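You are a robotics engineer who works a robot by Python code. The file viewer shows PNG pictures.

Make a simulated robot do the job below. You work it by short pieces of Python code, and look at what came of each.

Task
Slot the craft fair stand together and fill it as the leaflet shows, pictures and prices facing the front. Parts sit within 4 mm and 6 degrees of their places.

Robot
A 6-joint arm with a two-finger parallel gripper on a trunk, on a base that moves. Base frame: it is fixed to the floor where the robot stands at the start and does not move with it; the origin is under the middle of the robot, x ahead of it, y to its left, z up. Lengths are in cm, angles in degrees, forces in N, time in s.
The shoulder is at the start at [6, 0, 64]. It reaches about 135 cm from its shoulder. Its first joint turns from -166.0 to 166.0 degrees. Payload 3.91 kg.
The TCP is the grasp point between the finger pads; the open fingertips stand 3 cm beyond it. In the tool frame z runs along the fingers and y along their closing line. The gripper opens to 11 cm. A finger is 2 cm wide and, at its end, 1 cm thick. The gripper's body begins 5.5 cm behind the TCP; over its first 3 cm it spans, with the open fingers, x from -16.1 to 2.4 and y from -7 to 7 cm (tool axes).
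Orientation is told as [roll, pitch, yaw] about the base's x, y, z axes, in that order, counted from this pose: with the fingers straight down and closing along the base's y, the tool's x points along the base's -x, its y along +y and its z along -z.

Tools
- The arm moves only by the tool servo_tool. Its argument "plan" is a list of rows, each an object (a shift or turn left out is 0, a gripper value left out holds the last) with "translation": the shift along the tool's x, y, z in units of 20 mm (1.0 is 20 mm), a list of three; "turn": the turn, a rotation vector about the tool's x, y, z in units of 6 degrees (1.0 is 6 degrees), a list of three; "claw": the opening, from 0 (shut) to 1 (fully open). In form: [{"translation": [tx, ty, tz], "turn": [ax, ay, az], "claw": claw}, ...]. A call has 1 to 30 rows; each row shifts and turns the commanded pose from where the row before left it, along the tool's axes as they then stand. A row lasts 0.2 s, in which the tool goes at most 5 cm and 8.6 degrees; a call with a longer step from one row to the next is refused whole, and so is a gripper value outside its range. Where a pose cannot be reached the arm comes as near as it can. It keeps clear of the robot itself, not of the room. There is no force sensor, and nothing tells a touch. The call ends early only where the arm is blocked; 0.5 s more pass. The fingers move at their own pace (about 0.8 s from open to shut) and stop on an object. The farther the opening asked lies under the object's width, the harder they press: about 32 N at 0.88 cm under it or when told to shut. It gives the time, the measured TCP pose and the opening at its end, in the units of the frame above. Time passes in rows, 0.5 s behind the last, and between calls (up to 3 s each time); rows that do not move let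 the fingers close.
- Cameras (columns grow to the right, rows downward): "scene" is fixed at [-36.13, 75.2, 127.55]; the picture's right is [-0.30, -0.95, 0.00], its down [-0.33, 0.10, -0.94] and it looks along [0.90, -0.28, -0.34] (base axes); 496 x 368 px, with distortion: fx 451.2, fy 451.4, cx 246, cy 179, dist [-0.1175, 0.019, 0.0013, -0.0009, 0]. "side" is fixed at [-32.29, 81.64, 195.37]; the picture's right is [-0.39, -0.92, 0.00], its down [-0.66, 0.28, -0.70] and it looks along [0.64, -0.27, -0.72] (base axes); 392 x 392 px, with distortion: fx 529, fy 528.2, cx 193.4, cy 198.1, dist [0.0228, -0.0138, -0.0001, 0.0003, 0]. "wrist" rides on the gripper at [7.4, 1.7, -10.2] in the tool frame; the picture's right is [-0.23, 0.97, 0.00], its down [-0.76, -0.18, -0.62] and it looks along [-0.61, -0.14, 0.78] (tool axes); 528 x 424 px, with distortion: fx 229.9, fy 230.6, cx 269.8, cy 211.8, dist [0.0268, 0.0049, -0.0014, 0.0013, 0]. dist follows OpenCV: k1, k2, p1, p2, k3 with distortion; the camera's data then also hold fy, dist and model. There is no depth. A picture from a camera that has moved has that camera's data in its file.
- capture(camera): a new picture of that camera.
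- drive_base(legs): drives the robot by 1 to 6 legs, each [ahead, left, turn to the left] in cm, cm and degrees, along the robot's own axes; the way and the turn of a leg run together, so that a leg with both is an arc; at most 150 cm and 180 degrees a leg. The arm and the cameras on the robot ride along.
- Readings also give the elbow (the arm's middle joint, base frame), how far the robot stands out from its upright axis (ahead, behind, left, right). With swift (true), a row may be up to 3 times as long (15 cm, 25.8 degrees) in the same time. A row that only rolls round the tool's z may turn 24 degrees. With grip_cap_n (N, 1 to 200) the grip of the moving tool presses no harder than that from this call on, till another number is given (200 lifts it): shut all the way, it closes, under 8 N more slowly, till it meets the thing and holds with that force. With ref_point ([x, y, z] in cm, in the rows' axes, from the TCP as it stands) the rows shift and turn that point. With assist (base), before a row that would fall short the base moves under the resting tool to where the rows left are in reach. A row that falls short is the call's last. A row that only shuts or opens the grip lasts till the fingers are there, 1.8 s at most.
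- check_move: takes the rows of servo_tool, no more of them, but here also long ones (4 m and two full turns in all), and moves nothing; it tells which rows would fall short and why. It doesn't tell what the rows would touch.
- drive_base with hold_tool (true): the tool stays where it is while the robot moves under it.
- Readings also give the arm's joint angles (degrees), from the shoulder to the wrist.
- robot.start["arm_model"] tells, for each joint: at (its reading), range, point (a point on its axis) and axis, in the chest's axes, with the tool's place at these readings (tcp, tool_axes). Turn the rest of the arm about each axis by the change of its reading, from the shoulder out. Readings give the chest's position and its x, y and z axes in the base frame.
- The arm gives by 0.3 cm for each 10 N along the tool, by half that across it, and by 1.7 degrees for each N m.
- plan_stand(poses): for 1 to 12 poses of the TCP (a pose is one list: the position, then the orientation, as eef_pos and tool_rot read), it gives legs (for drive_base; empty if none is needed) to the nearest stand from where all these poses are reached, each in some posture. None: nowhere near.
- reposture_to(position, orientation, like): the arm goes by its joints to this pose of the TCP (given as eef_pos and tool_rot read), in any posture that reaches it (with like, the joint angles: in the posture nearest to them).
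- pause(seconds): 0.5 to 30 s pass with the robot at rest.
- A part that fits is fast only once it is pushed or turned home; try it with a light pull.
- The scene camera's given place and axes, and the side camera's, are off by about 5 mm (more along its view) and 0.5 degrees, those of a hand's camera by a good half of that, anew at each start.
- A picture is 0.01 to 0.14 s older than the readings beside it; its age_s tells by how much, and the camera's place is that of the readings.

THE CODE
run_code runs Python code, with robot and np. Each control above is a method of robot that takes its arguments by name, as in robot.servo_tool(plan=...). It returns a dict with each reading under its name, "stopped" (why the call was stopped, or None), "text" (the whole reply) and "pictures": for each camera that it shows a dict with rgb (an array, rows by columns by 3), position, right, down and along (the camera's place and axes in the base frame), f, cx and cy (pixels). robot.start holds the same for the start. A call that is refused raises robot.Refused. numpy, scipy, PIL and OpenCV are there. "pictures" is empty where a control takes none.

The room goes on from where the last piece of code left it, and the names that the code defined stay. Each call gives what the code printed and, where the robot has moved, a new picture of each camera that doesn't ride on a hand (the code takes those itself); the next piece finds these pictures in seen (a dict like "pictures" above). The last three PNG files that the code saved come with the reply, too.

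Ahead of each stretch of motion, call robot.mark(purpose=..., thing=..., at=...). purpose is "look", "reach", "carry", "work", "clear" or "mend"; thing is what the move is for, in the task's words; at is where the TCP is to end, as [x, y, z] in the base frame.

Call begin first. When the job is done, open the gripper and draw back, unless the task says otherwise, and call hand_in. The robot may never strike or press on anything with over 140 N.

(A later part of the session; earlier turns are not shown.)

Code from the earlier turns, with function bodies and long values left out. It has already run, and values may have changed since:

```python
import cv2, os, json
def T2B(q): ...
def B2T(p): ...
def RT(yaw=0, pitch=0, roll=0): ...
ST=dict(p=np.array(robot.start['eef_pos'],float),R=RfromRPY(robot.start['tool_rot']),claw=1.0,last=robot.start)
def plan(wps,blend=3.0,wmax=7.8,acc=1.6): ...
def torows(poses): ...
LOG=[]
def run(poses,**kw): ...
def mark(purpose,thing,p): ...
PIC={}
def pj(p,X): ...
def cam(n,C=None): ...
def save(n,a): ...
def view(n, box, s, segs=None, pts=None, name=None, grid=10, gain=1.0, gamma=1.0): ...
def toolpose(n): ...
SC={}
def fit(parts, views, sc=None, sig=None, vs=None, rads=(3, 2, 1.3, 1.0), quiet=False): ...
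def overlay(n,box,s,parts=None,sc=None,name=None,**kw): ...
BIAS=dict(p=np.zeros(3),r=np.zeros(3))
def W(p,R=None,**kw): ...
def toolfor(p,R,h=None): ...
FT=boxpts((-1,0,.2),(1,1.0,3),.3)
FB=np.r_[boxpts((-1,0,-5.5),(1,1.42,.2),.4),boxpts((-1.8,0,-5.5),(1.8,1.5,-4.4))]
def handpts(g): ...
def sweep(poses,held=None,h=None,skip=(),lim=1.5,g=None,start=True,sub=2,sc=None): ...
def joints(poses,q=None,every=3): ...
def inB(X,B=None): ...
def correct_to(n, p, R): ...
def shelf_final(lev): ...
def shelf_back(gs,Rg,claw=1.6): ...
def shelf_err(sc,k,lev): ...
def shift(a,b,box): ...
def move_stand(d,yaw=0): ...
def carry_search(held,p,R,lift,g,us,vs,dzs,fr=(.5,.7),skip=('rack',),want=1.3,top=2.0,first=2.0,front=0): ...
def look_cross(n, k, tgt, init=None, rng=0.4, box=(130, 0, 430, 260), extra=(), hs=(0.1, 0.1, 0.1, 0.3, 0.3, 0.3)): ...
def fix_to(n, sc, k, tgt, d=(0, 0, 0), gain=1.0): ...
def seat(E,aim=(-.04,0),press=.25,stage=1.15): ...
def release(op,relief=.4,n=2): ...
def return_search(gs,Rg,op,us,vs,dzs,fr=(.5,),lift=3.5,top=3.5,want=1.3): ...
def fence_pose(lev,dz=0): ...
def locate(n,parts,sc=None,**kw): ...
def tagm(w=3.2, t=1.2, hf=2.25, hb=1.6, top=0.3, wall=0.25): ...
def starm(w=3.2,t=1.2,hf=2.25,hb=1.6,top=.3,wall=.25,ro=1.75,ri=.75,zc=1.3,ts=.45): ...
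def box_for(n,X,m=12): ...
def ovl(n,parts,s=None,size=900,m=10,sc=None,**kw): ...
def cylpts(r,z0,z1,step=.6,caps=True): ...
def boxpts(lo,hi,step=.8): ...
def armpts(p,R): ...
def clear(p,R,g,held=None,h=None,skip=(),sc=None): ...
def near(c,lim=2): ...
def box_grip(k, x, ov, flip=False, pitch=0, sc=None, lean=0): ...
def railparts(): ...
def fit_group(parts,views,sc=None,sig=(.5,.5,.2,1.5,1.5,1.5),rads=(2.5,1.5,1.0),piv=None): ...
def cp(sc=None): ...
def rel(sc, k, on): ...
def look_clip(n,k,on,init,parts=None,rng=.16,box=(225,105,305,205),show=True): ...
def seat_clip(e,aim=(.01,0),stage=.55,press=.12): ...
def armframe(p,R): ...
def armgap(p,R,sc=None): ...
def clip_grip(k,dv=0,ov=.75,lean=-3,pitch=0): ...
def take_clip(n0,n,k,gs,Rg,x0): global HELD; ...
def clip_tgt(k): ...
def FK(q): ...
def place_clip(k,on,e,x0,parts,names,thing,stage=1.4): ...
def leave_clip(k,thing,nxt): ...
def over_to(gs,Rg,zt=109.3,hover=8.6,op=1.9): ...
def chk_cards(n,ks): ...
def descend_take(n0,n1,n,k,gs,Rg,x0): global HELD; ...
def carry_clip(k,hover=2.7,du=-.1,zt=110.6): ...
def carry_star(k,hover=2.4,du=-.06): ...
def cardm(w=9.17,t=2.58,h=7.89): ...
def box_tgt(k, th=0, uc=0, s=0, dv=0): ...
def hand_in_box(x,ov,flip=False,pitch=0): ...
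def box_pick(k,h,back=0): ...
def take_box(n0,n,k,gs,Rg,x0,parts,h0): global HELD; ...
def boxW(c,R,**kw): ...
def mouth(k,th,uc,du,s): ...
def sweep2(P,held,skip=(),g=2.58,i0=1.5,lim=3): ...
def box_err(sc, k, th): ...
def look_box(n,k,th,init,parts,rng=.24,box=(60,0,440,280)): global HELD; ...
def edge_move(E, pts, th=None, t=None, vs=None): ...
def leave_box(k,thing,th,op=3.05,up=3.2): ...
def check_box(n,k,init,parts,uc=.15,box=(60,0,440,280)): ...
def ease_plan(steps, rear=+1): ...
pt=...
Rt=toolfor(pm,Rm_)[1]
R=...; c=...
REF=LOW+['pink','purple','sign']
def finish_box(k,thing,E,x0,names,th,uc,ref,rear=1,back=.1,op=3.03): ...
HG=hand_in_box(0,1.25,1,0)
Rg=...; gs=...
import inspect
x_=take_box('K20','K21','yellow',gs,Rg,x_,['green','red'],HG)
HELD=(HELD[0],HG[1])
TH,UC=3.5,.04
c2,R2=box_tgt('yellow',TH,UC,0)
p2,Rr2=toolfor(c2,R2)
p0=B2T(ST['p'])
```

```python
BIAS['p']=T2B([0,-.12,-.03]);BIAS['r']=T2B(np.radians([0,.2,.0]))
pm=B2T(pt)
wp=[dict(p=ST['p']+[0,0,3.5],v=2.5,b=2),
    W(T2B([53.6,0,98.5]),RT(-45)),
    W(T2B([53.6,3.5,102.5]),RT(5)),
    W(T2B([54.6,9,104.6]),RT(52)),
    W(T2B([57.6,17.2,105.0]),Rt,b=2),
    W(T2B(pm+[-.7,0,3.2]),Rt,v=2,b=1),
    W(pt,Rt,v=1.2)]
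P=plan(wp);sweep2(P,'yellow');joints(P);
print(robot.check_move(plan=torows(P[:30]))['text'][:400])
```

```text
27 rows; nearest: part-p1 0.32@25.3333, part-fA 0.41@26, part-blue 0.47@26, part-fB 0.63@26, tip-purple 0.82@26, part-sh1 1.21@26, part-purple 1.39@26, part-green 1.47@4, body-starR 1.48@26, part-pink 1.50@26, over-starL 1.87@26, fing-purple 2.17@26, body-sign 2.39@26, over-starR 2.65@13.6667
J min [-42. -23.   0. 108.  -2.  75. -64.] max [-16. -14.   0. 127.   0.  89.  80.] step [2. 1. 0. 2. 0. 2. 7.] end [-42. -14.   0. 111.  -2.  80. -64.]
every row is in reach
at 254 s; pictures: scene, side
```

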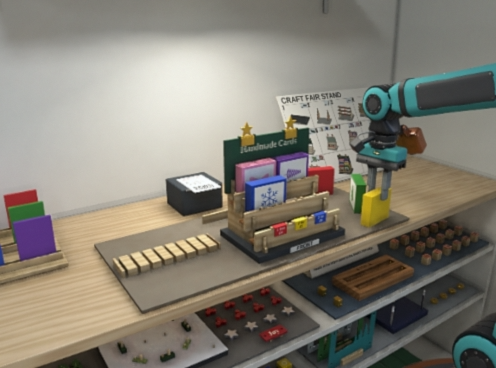

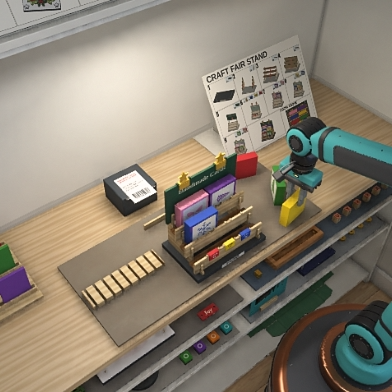

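```python
pq=T2B(pm+[-.3,.07,1.6]);print(near(clear(pq,Rt,2.58,'yellow'),1.5))
wp=wp[:4]+[W(T2B([57.8,17.4,105.0]),Rt,b=2),W(T2B(pm+[-.6,.07,3.4]),Rt,v=2,b=1),W(pq,Rt,v=1.2)]
P=plan(wp);b=sweep2(P,'yellow')
if min(v[0] for v in b.values())>.35:
    mark('carry','yellow card box',toolfor(*box_tgt('yellow'))[0]);run(P)
    x_,sc_,E_=look_box('K22','yellow',TH,np.zeros(6),REF+['blue'],rng=.4);print(x_)
```

```text
part-blue 0.40, part-p1 0.73, part-fA 0.75, tip-purple 1.42
25 rows; nearest: part-blue 0.40@24, part-fA 0.71@24, part-p1 0.72@24, tip-purple 1.42@24, part-green 1.46@3.66667, part-purple 1.69@24, part-pink 1.77@24, body-starR 1.85@24, part-fB 2.09@24, over-starL 2.48@24, part-sh1 2.55@24, over-starR 2.66@13.3333
t 260.2  TCP(table) [ 59.5   18.2  101.85] err(table) [-0.21 -0.13  0.07] rot err(table) [-0.    0.3   0.06] grip 2.52 J [-42.0, -14.4, 0.0, 109.4, -1.6, 81.7, -63.6]  
K22 pose-cmd [-0.18 -0.11  0.02] [-0.05  0.24  0.12]
locate K22 true-read [ 0.1  -0.21 -0.01  0.09 -0.19  0.09] sd [0.02 0.01 0.01 0.03 0.07 0.03] n 1862 med 0.35
in hand yellow [0.05 0.02 9.48] [ -0.19  -0.42 179.98]
front bottom edge (left,right) [-0.42 -0.16  5.06] [-0.39 -0.16  5.12] lean 3.5
part-blue 0.60, part-p1 0.77, part-fA 0.80
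[ 0.1  -0.21 -0.01  0.09 -0.19  0.09]
at 260 s; pictures: scene, side, a.png, b.png
```

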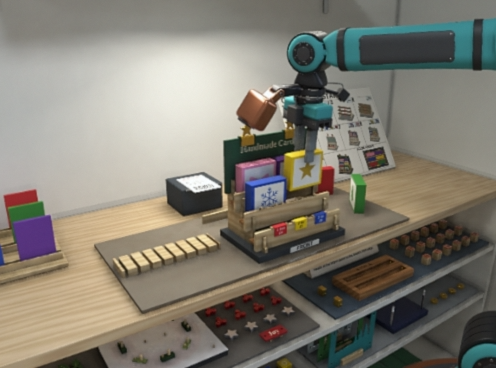

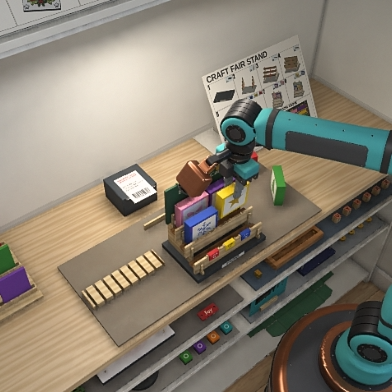

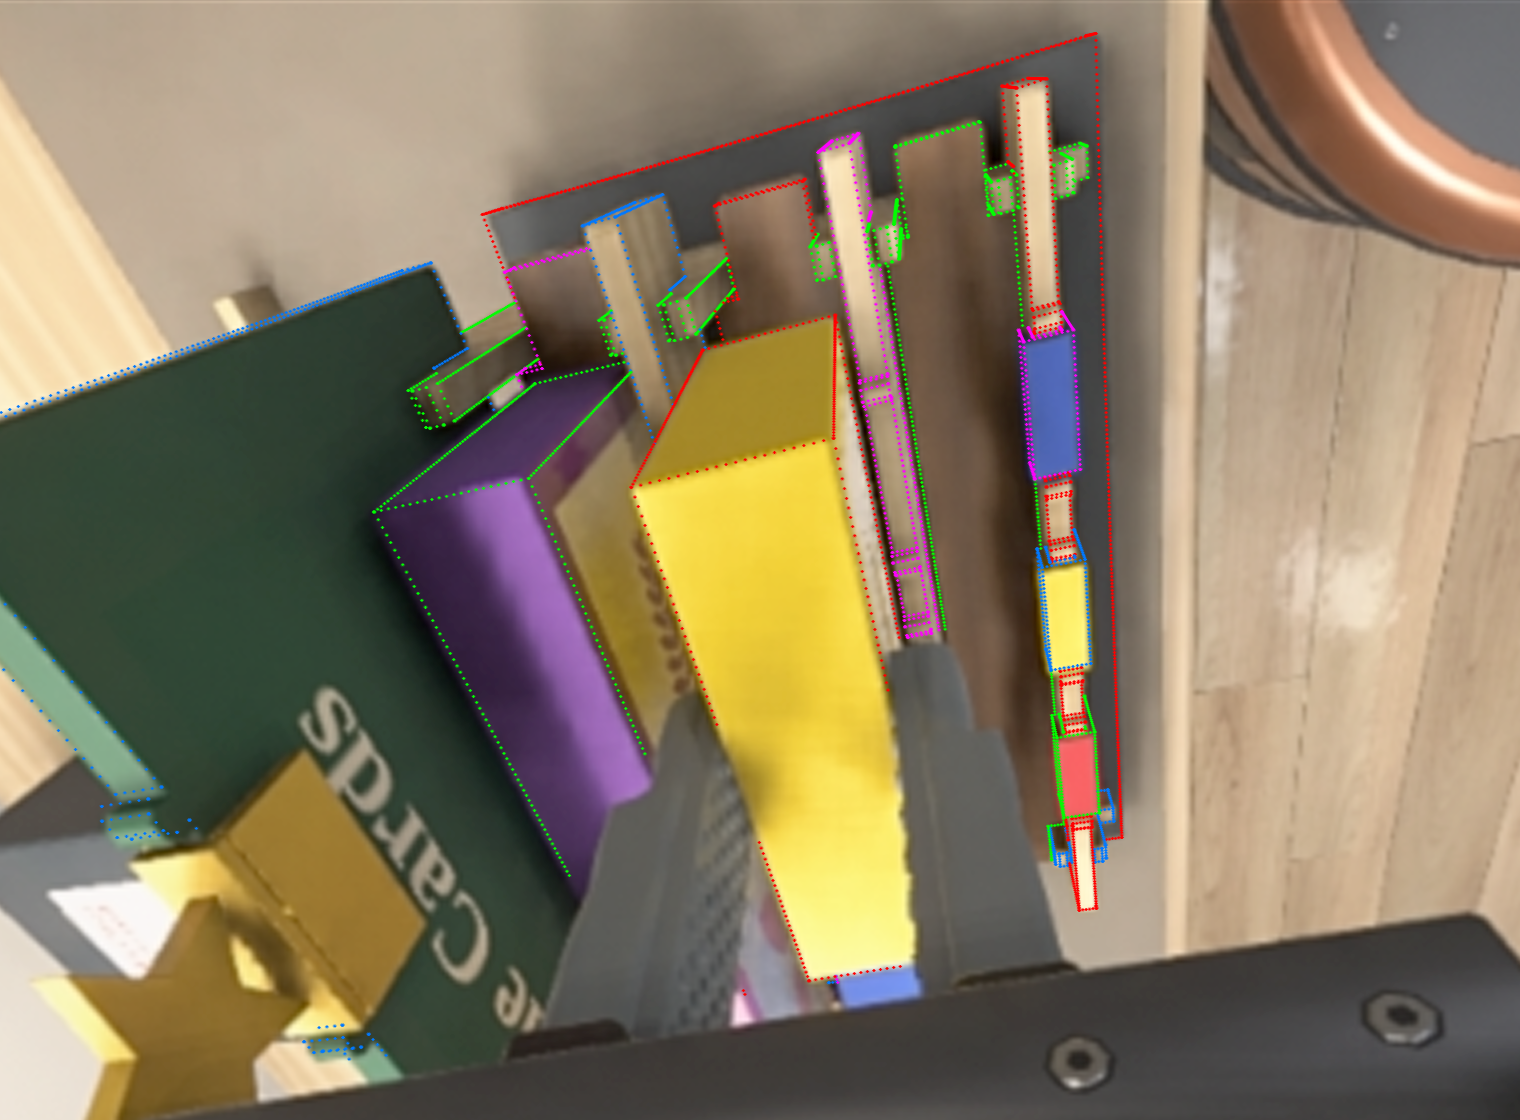

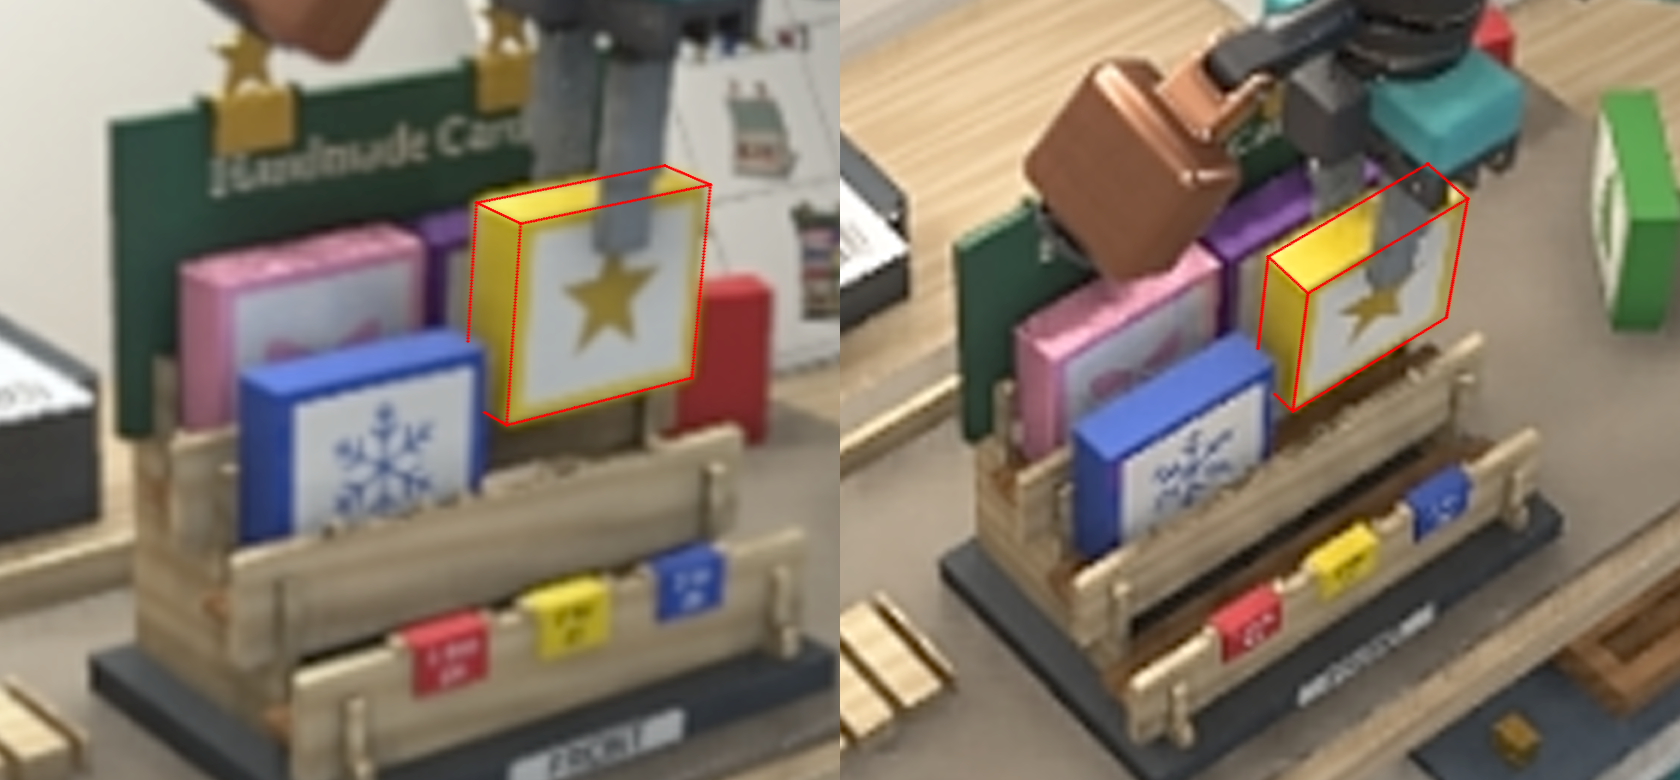

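```python
def finish_box2(k,thing,E,x0,names,th,uc,ref,pts,vs,rear=1,back=.1,op=3.03,tol=.16):
    edge_move(E,pts,vs=vs)
    x,sc,E=look_box(names[0],k,th,x0,ref,rng=.16);e=E.mean(0)
    if abs(e[0]-uc)>tol or abs(e[1])>.16 or e[2]>.5: return x,sc,E,False
    return (*set_box(k,thing,E,x,names[1],uc,ref,rear,back,op),)
def set_box(k,thing,E,x,name,uc,ref,rear=1,back=.1,op=3.03):
    e=E.mean(0)
    edge_move(E,[((e[0]+uc)/2,e[1]/2,-.04)],vs=[.3])
    d=(op-2.585)/2
    P=ease_plan([(d,.03,0,op),(d,.03,0,op),(d+back*.3,.2,0,op),(d+back*.7,.5,0,op),(d+back*.8,.85,0,op),(d+back*.6,1.3,0,op),(d,2.1,0,op),(d-.1,3.1,0,op)],rear)
    mark('clear',thing,P[-1][0]);run(P)
    x=check_box(name,k,x,ref,uc=uc);print(box_err(SC,k,0));return x,None,E,True
x_,sc_,E_,ok=finish_box2('yellow','yellow card box',E_,x_,['K23','K24'],TH,UC,REF+['blue'],[(UC+.08,.03,3.6),(UC+.06,.03,1.2),(UC+.06,.03,.25)],[.7,.8,.5],rear=-1);print(ok)
```

```text
t 262.5  TCP(table) [59.97 18.3  96.99] err(table) [-0.25 -0.21  0.05] rot err(table) [-0.    0.1  -0.04] grip 2.52 J [-41.8, -13.6, 0.0, 113.8, -1.6, 76.6, -63.5]  
asked 4.84 got 4.86
K23 pose-cmd [-0.16 -0.2   0.04] [-0.01  0.1  -0.  ]
locate K23 true-read [ 0.14 -0.13  0.04  0.02 -0.16  0.17] sd [0.01 0.01 0.02 0.04 0.08 0.03] n 1673 med 0.34
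in hand yellow [0.05 0.03 9.48] [ -0.36  -0.49 179.92]
front bottom edge (left,right) [0.15 0.01 0.29] [0.16 0.01 0.37] lean 3.4
part-sh2 0.27, part-fA 0.31, part-p1 0.33, fing-purple 0.39, part-blue 0.39, part-fB 0.42, tip-purple 0.63, body-starR 0.92, part-sh1 1.04, tip-fA 1.11
t 263.3  TCP(table) [60.   18.23 96.84] err(table) [-0.16 -0.27  0.27] rot err(table) [0.2  0.4  0.16] grip 2.52 J [-41.6, -13.6, 0.0, 114.0, -1.3, 76.5, -63.8]  
asked 0.37 got 0.15
t 265.5  TCP(table) [59.9  18.29 99.55] err(table) [-0.17 -0.21 -0.1 ] rot err(table) [-0.    0.1   0.06] grip 3.03 J [-42.0, -14.0, 0.0, 111.3, -1.7, 79.3, -63.5]  
K24 pose-cmd [-0.17 -0.24 -0.06] [-0.01  0.05  0.05]
locate K24 true-read [ 0.12 -0.09  0.02  0.02 -0.22  0.16] sd [0.01 0.01 0.01 0.04 0.06 0.03] n 1869 med 0.32
yellow [60.72 18.12 87.24] [ -0.05  -0.09 -89.9 ] d [-0.    0.04  0.09 -0.05 -0.09  0.16] sd [0.02 0.02 0.03 0.2  0.14 0.18] {'K24': (251, 0.2), 'S_': (158, 0.31), 'D_': (160, 0.53)}
centre error [0.08 0.   0.09] rot [-0.09  0.05  0.16]
(array([[0.07, 0.  , 0.08],
       [0.1 , 0.  , 0.09]]), np.float64(-0.05022018747786714))
True
at 265 s; pictures: scene, side, a.png, b.png
```

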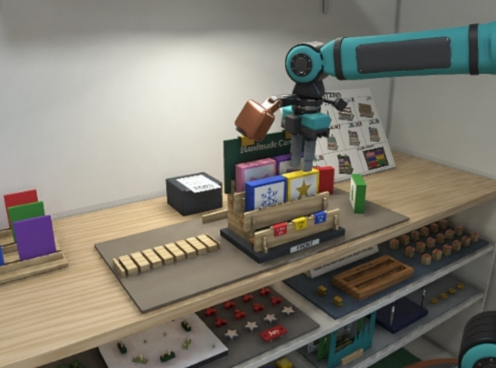

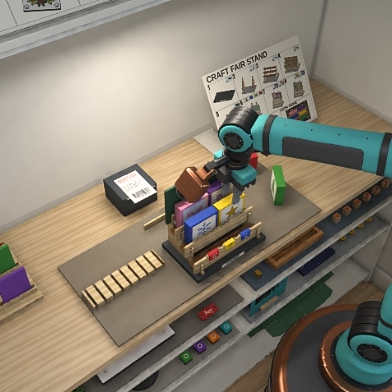

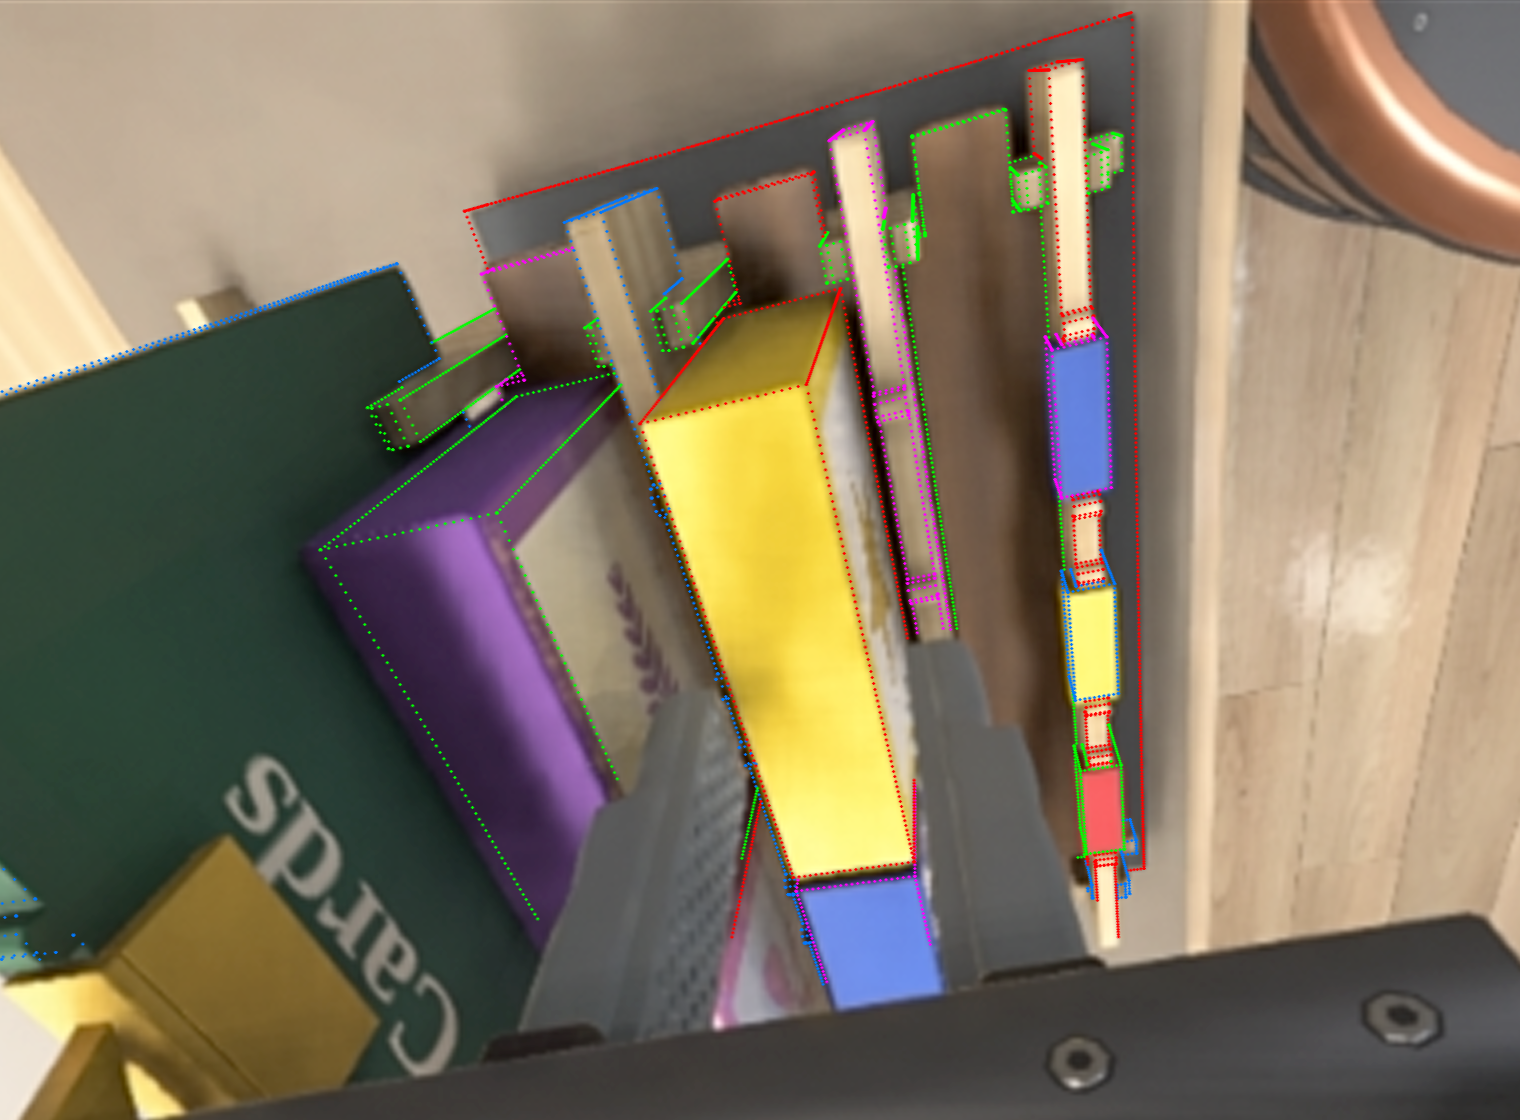

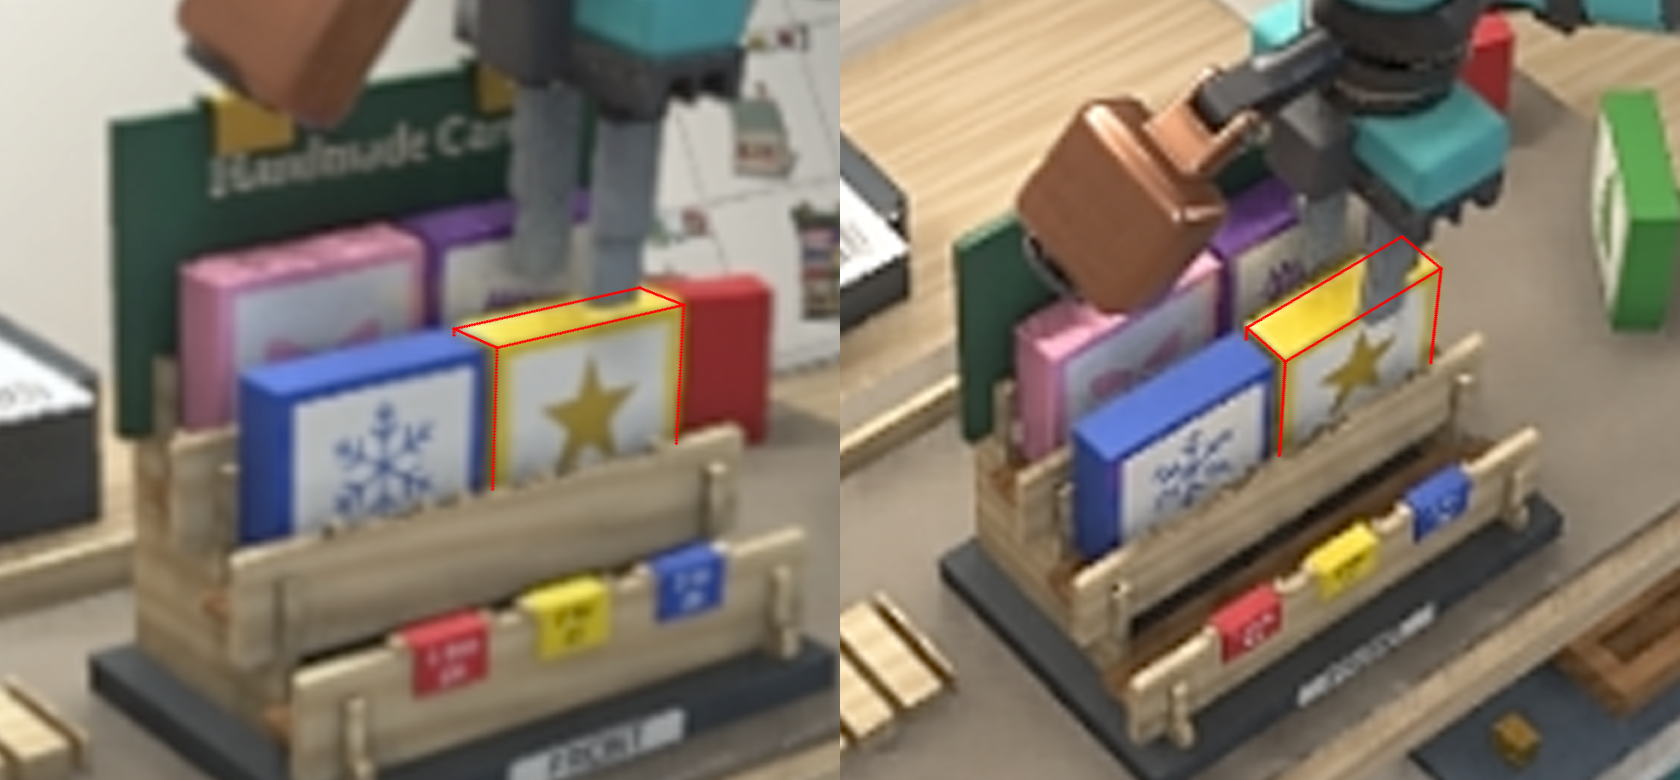

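```python
SC['yellow'][1:]=box_tgt('yellow',0,.08,0,0)
import copy
for n in ['K22','K23','K24']:
    sc={k:list(v) for k,v in SC.items()}
    if n!='K24':
        sc.pop('yellow')
    fit(['purple'],[n],sc=sc,sig={'purple':[.25,.25,.05,3,.3,1.5]},rads=(6,4,2.5,1.5,1))
    print(n,box_err(sc,'purple',0))
sc={k:list(v) for k,v in SC.items()}
fit(['purple'],['K24'],sc=sc,sig={'purple':[.25,.25,.05,3,.3,1.5]},rads=(6,4,2.5,1.5,1),quiet=True)
overlay('K24',(110,50,290,260),6,parts=['purple'],sc=sc,name='a.png',grid=0,gamma=.7)
print(near(clear(*toolpose('K24'),3.03,None),1.5))
print(near(clear(*toolpose('K24'),3.03,None,sc=sc),1.5))
```

```text
purple [64.58 18.12 90.16] [ -0.96  -0.06 -90.09] d [ 0.06 -0.03  0.01 -0.96 -0.06 -0.03] sd [0.02 0.08 0.05 0.57 0.16 0.33] {'K22': (155, 0.16)}
K22 (array([[-0.06,  0.01,  0.02],
       [-0.06,  0.01,  0.03]]), np.float64(-0.9597851387378824))
purple [64.69 18.14 90.17] [ -0.42  -0.05 -89.79] d [ 0.04  0.08  0.02 -0.42 -0.05  0.27] sd [0.03 0.09 0.04 0.5  0.16 0.36] {'K23': (121, 0.21)}
K23 (array([[0.03, 0.02, 0.02],
       [0.07, 0.02, 0.03]]), np.float64(-0.4159381602429858))
purple [64.83 18.1  90.15] [  1.4   -0.03 -90.39] d [ 0.08  0.23  0.    1.4  -0.04 -0.33] sd [0.02 0.06 0.05 0.43 0.17 0.43] {'K24': (104, 0.26)}
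K24 (array([[ 0.23, -0.01, -0.03],
       [ 0.17, -0.01, -0.03]]), np.float64(1.3985343831126837))
tip-purple 0.58, body-starR 1.48
tip-purple 0.64, body-starR 1.48
at 265 s; pictures: a.png
```

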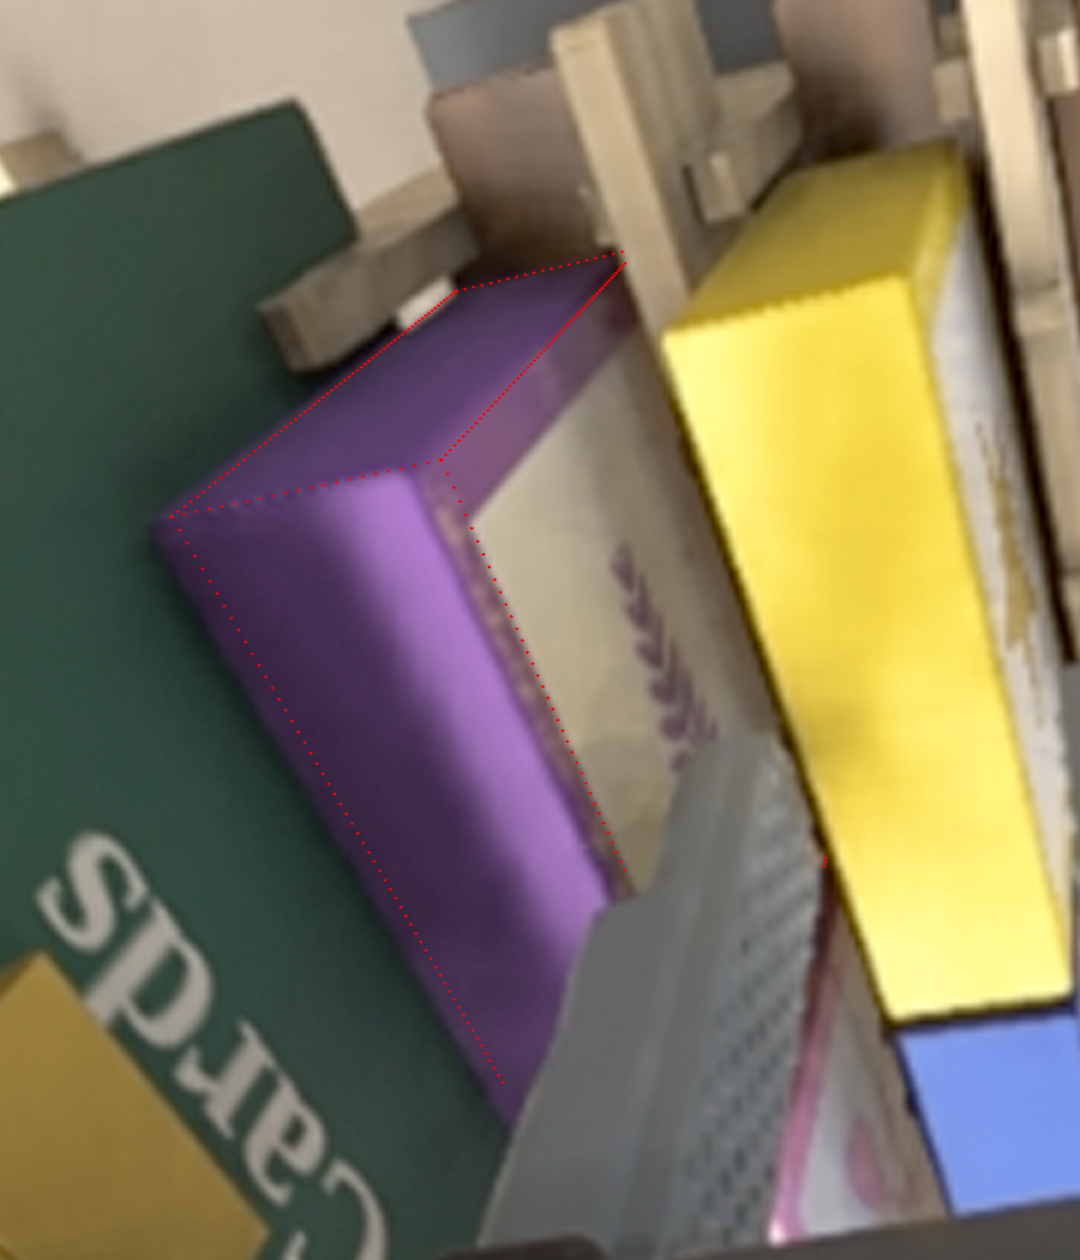

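```python
ims=[]
for n,u0 in [('K22',0),('K23',0.05),('K24',.32)]:
    sc={k:list(v) for k,v in SC.items()}
    if n!='K24': sc.pop('yellow')
    sc['purple'][1:]=box_tgt('purple',0,u0,0,0.02)
    fit(['purple'],[n],sc=sc,sig={'purple':[.15,.15,.03,1,.2,1.]},rads=(2.5,1.5,1))
    print(n,box_err(sc,'purple',0))
    ims.append(overlay(n,(120,60,250,250),5,parts=['purple','sign','p1'],sc=sc,grid=0,gamma=.65))
save('a.png',np.hstack(ims))
```

```text
purple [64.62 18.13 90.15] [ -0.66  -0.04 -90.07] d [ 0.01 -0.01  0.   -0.66 -0.04 -0.02] sd [0.02 0.07 0.03 0.49 0.14 0.33] {'K22': (155, 0.15)}
K22 (array([[-0.01,  0.01,  0.01],
       [-0.02,  0.01,  0.02]]), np.float64(-0.6579341435822664))
purple [64.72 18.15 90.15] [ -0.25  -0.03 -89.77] d [-0.02  0.03  0.   -0.25 -0.03  0.29] sd [0.02 0.06 0.03 0.43 0.13 0.34] {'K23': (123, 0.21)}
K23 (array([[0.06, 0.03, 0.01],
       [0.1 , 0.03, 0.01]]), np.float64(-0.2505203291222482))
purple [64.87 18.11 90.15] [ -0.51  -0.03 -89.8 ] d [ 0.02 -0.08 -0.   -0.51 -0.03  0.26] sd [0.02 0.05 0.03 0.42 0.14 0.36] {'K24': (140, 0.24)}
K24 (array([[ 0.22, -0.01,  0.01],
       [ 0.26, -0.01,  0.01]]), np.float64(-0.5133120336278759))
at 265 s; pictures: a.png
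```

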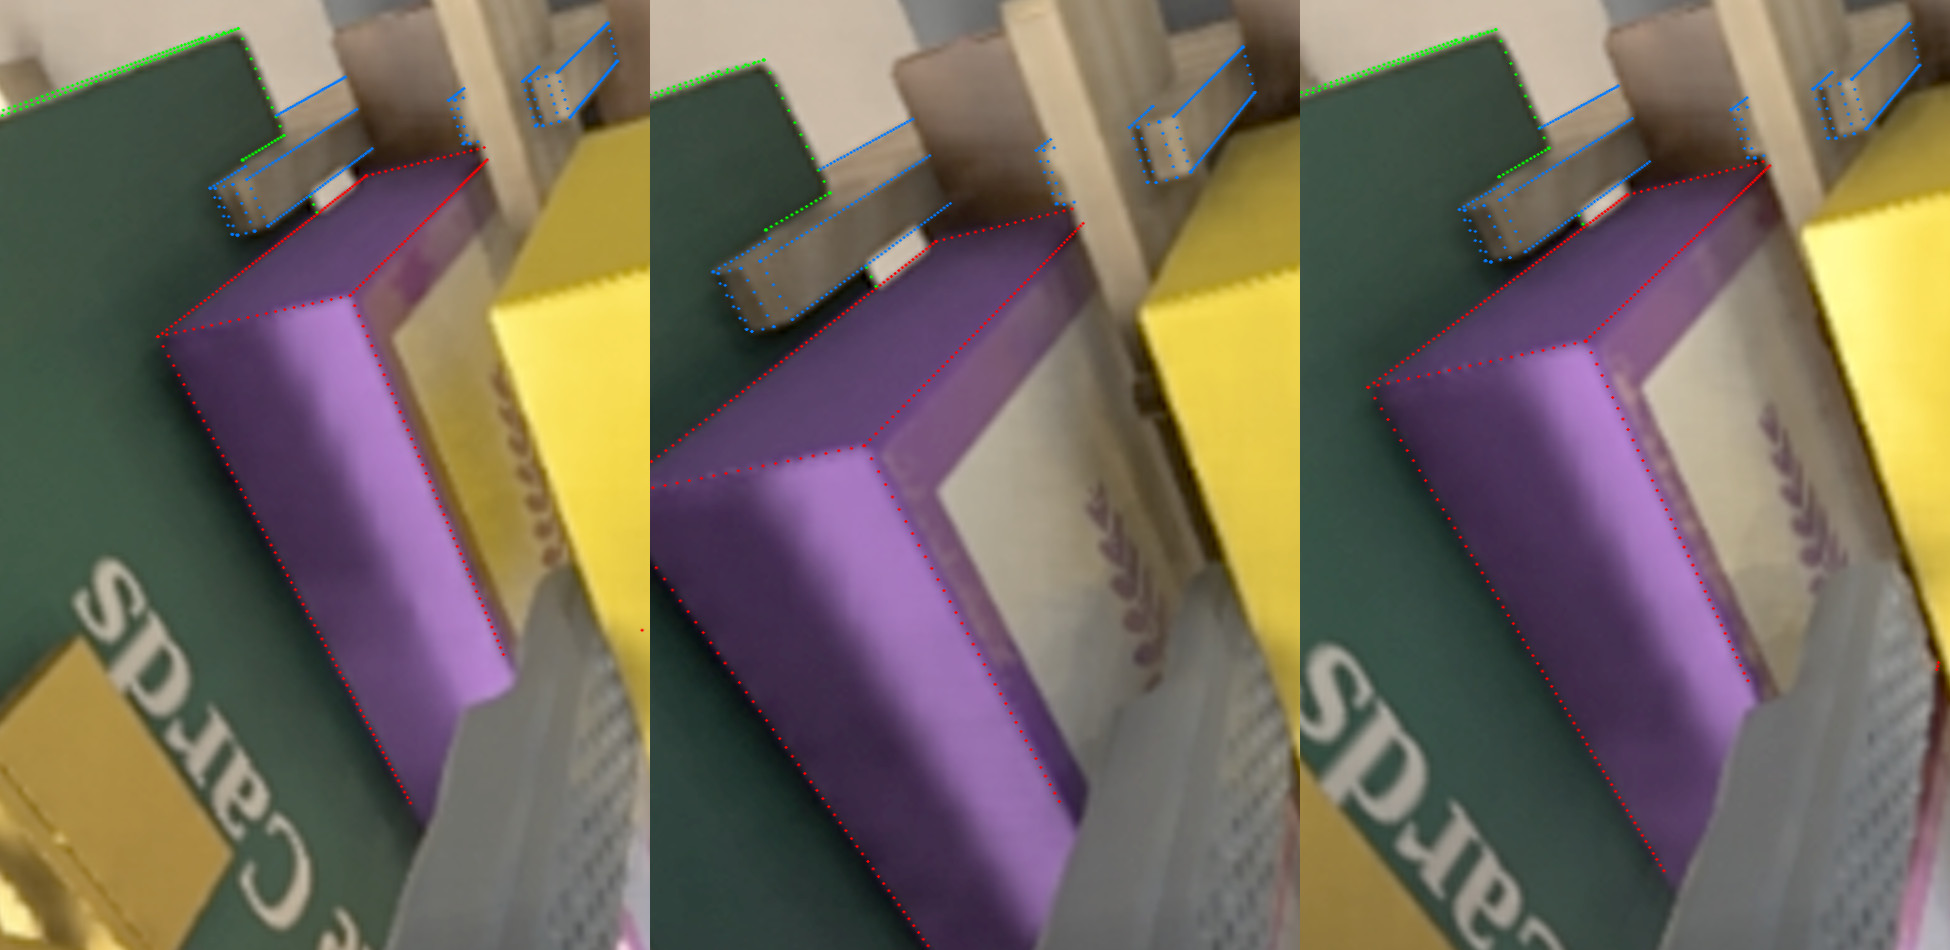

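```python
print([k for k in PIC.keys() if k.startswith('K')])
for l in LOG[-6:]: print(B2T(l[0]).round(2),round(l[2]*11,2),{k:l[3][k] for k in l[3] if 'grip' in k or 'open' in k})
H=handpts(2.52);p,R=toolpose('K23')
pts=np.concatenate([p+H[k]@R.T for k in ('tip','fing')])
c=cam('K23');im=view('K23',(150,130,400,270),7,grid=0,gamma=.65)
for q in (pj(c,pts)-[150,130])*7: cv2.circle(im,(int(q[0]),int(q[1])),2,(255,0,0),-1)
save('a.png',im)
```

```text
['K1', 'K2', 'K3', 'K4', 'K5', 'K6', 'K7', 'K8', 'K9', 'K10', 'K11', 'K12', 'K13', 'K14', 'K15', 'K16', 'K17', 'K18', 'K19', 'K20', 'K21', 'K22', 'K23', 'K24']
[54.42 -1.35 90.12] 3.8 {'grip_width': 3.82}
[54.42 -1.35 90.12] 1.9 {'grip_width': 2.52}
[ 59.71  18.32 101.78] 1.9 {'grip_width': 2.52}
[60.22 18.51 96.94] 1.9 {'grip_width': 2.52}
[60.16 18.51 96.57] 1.9 {'grip_width': 2.52}
[60.06 18.51 99.65] 3.03 {'grip_width': 3.03}
at 265 s; pictures: a.png
```

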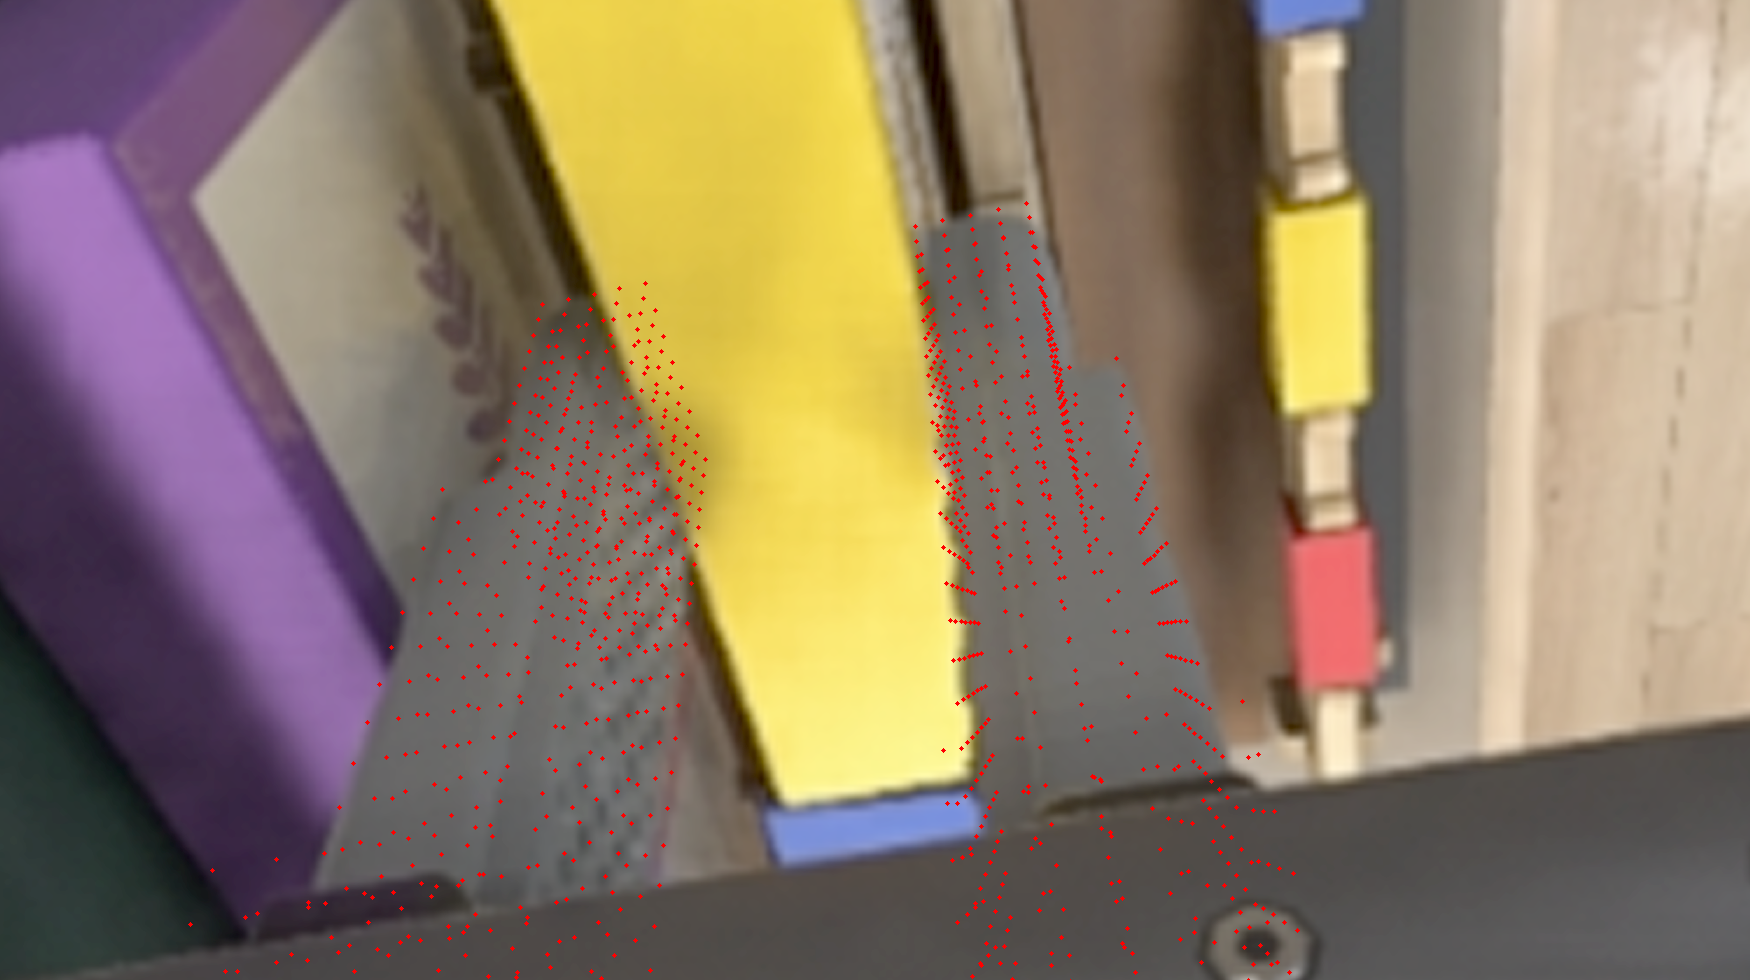

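```python
F=np.r_[FT,FB]
for z in np.unique(F[:,2].round(1))[::-1]:
    m=np.abs(F[:,2]-z)<.051;print(z,F[m,1].max().round(2),end=' | ')
print()
ims=[]
for n in ['K16','K17','K18','K19']:
    p,R=toolpose(n);print(n,B2T(p))
for n in ['K17','K18','K19']:
    sc={k:list(v) for k,v in SC.items()};sc.pop('yellow')
    if n!='K19': sc.pop('blue')
    sc['pink'][1:]=box_tgt('pink',0,0.05,0,0.02)
    fit(['pink'],[n],sc=sc,sig={'pink':[.15,.15,.03,1,.2,1.]},rads=(3.5,2.5,1.5,1))
    print(n,box_err(sc,'pink',0))
    ims.append(overlay(n,(260,20,400,230),4.5,parts=['pink','sign','p2'],sc=sc,grid=0,gamma=.65))
save('a.png',np.hstack(ims))
```

```text
3.0 1.0 | 2.7 1.0 | 2.4 1.0 | 2.2 1.0 | 1.9 1.0 | 1.6 1.0 | 1.3 1.0 | 1.0 1.0 | 0.8 1.0 | 0.5 1.0 | 0.2 1.42 | -0.2 1.42 | -0.6 1.42 | -0.9 1.42 | -1.3 1.42 | -1.7 1.42 | -2.1 1.42 | -2.5 1.42 | -2.8 1.42 | -3.2 1.42 | -3.6 1.42 | -4.0 1.42 | -4.4 1.5 | -4.7 1.42 | -4.8 1.5 | -5.1 1.5 | -5.5 1.5 | 
K16 [73.5  24.61 90.47]
K17 [ 59.9   23.95 100.34]
K18 [60.23 24.02 97.15]
K19 [60.03 24.04 99.98]
pink [64.62 27.67 90.16] [ -0.12   0.01 -89.73] d [ 0.06 -0.07  0.01 -0.12  0.01  0.33] sd [0.03 0.02 0.03 0.15 0.19 0.16] {'K17': (203, 0.17)}
K17 (array([[-0.05, -0.05,  0.02],
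       [ 0.  , -0.05,  0.02]]), np.float64(-0.1193786796543715))
pink [64.61 27.68 90.16] [ -0.12   0.04 -89.75] d [ 0.05 -0.08  0.01 -0.12  0.04  0.31] sd [0.03 0.01 0.02 0.12 0.19 0.13] {'K18': (176, 0.17)}
K18 (array([[-0.06, -0.04,  0.01],
       [-0.01, -0.04,  0.01]]), np.float64(-0.12379805930301051))
pink [64.65 27.68 90.16] [ -0.25   0.02 -89.35] d [ 0.05 -0.05  0.01 -0.25  0.01  0.71] sd [0.03 0.02 0.03 0.15 0.19 0.15] {'K19': (198, 0.15)}
K19 (array([[-0.05, -0.05,  0.02],
       [ 0.06, -0.05,  0.02]]), np.float64(-0.24959097386414447))
at 265 s; pictures: a.png
```

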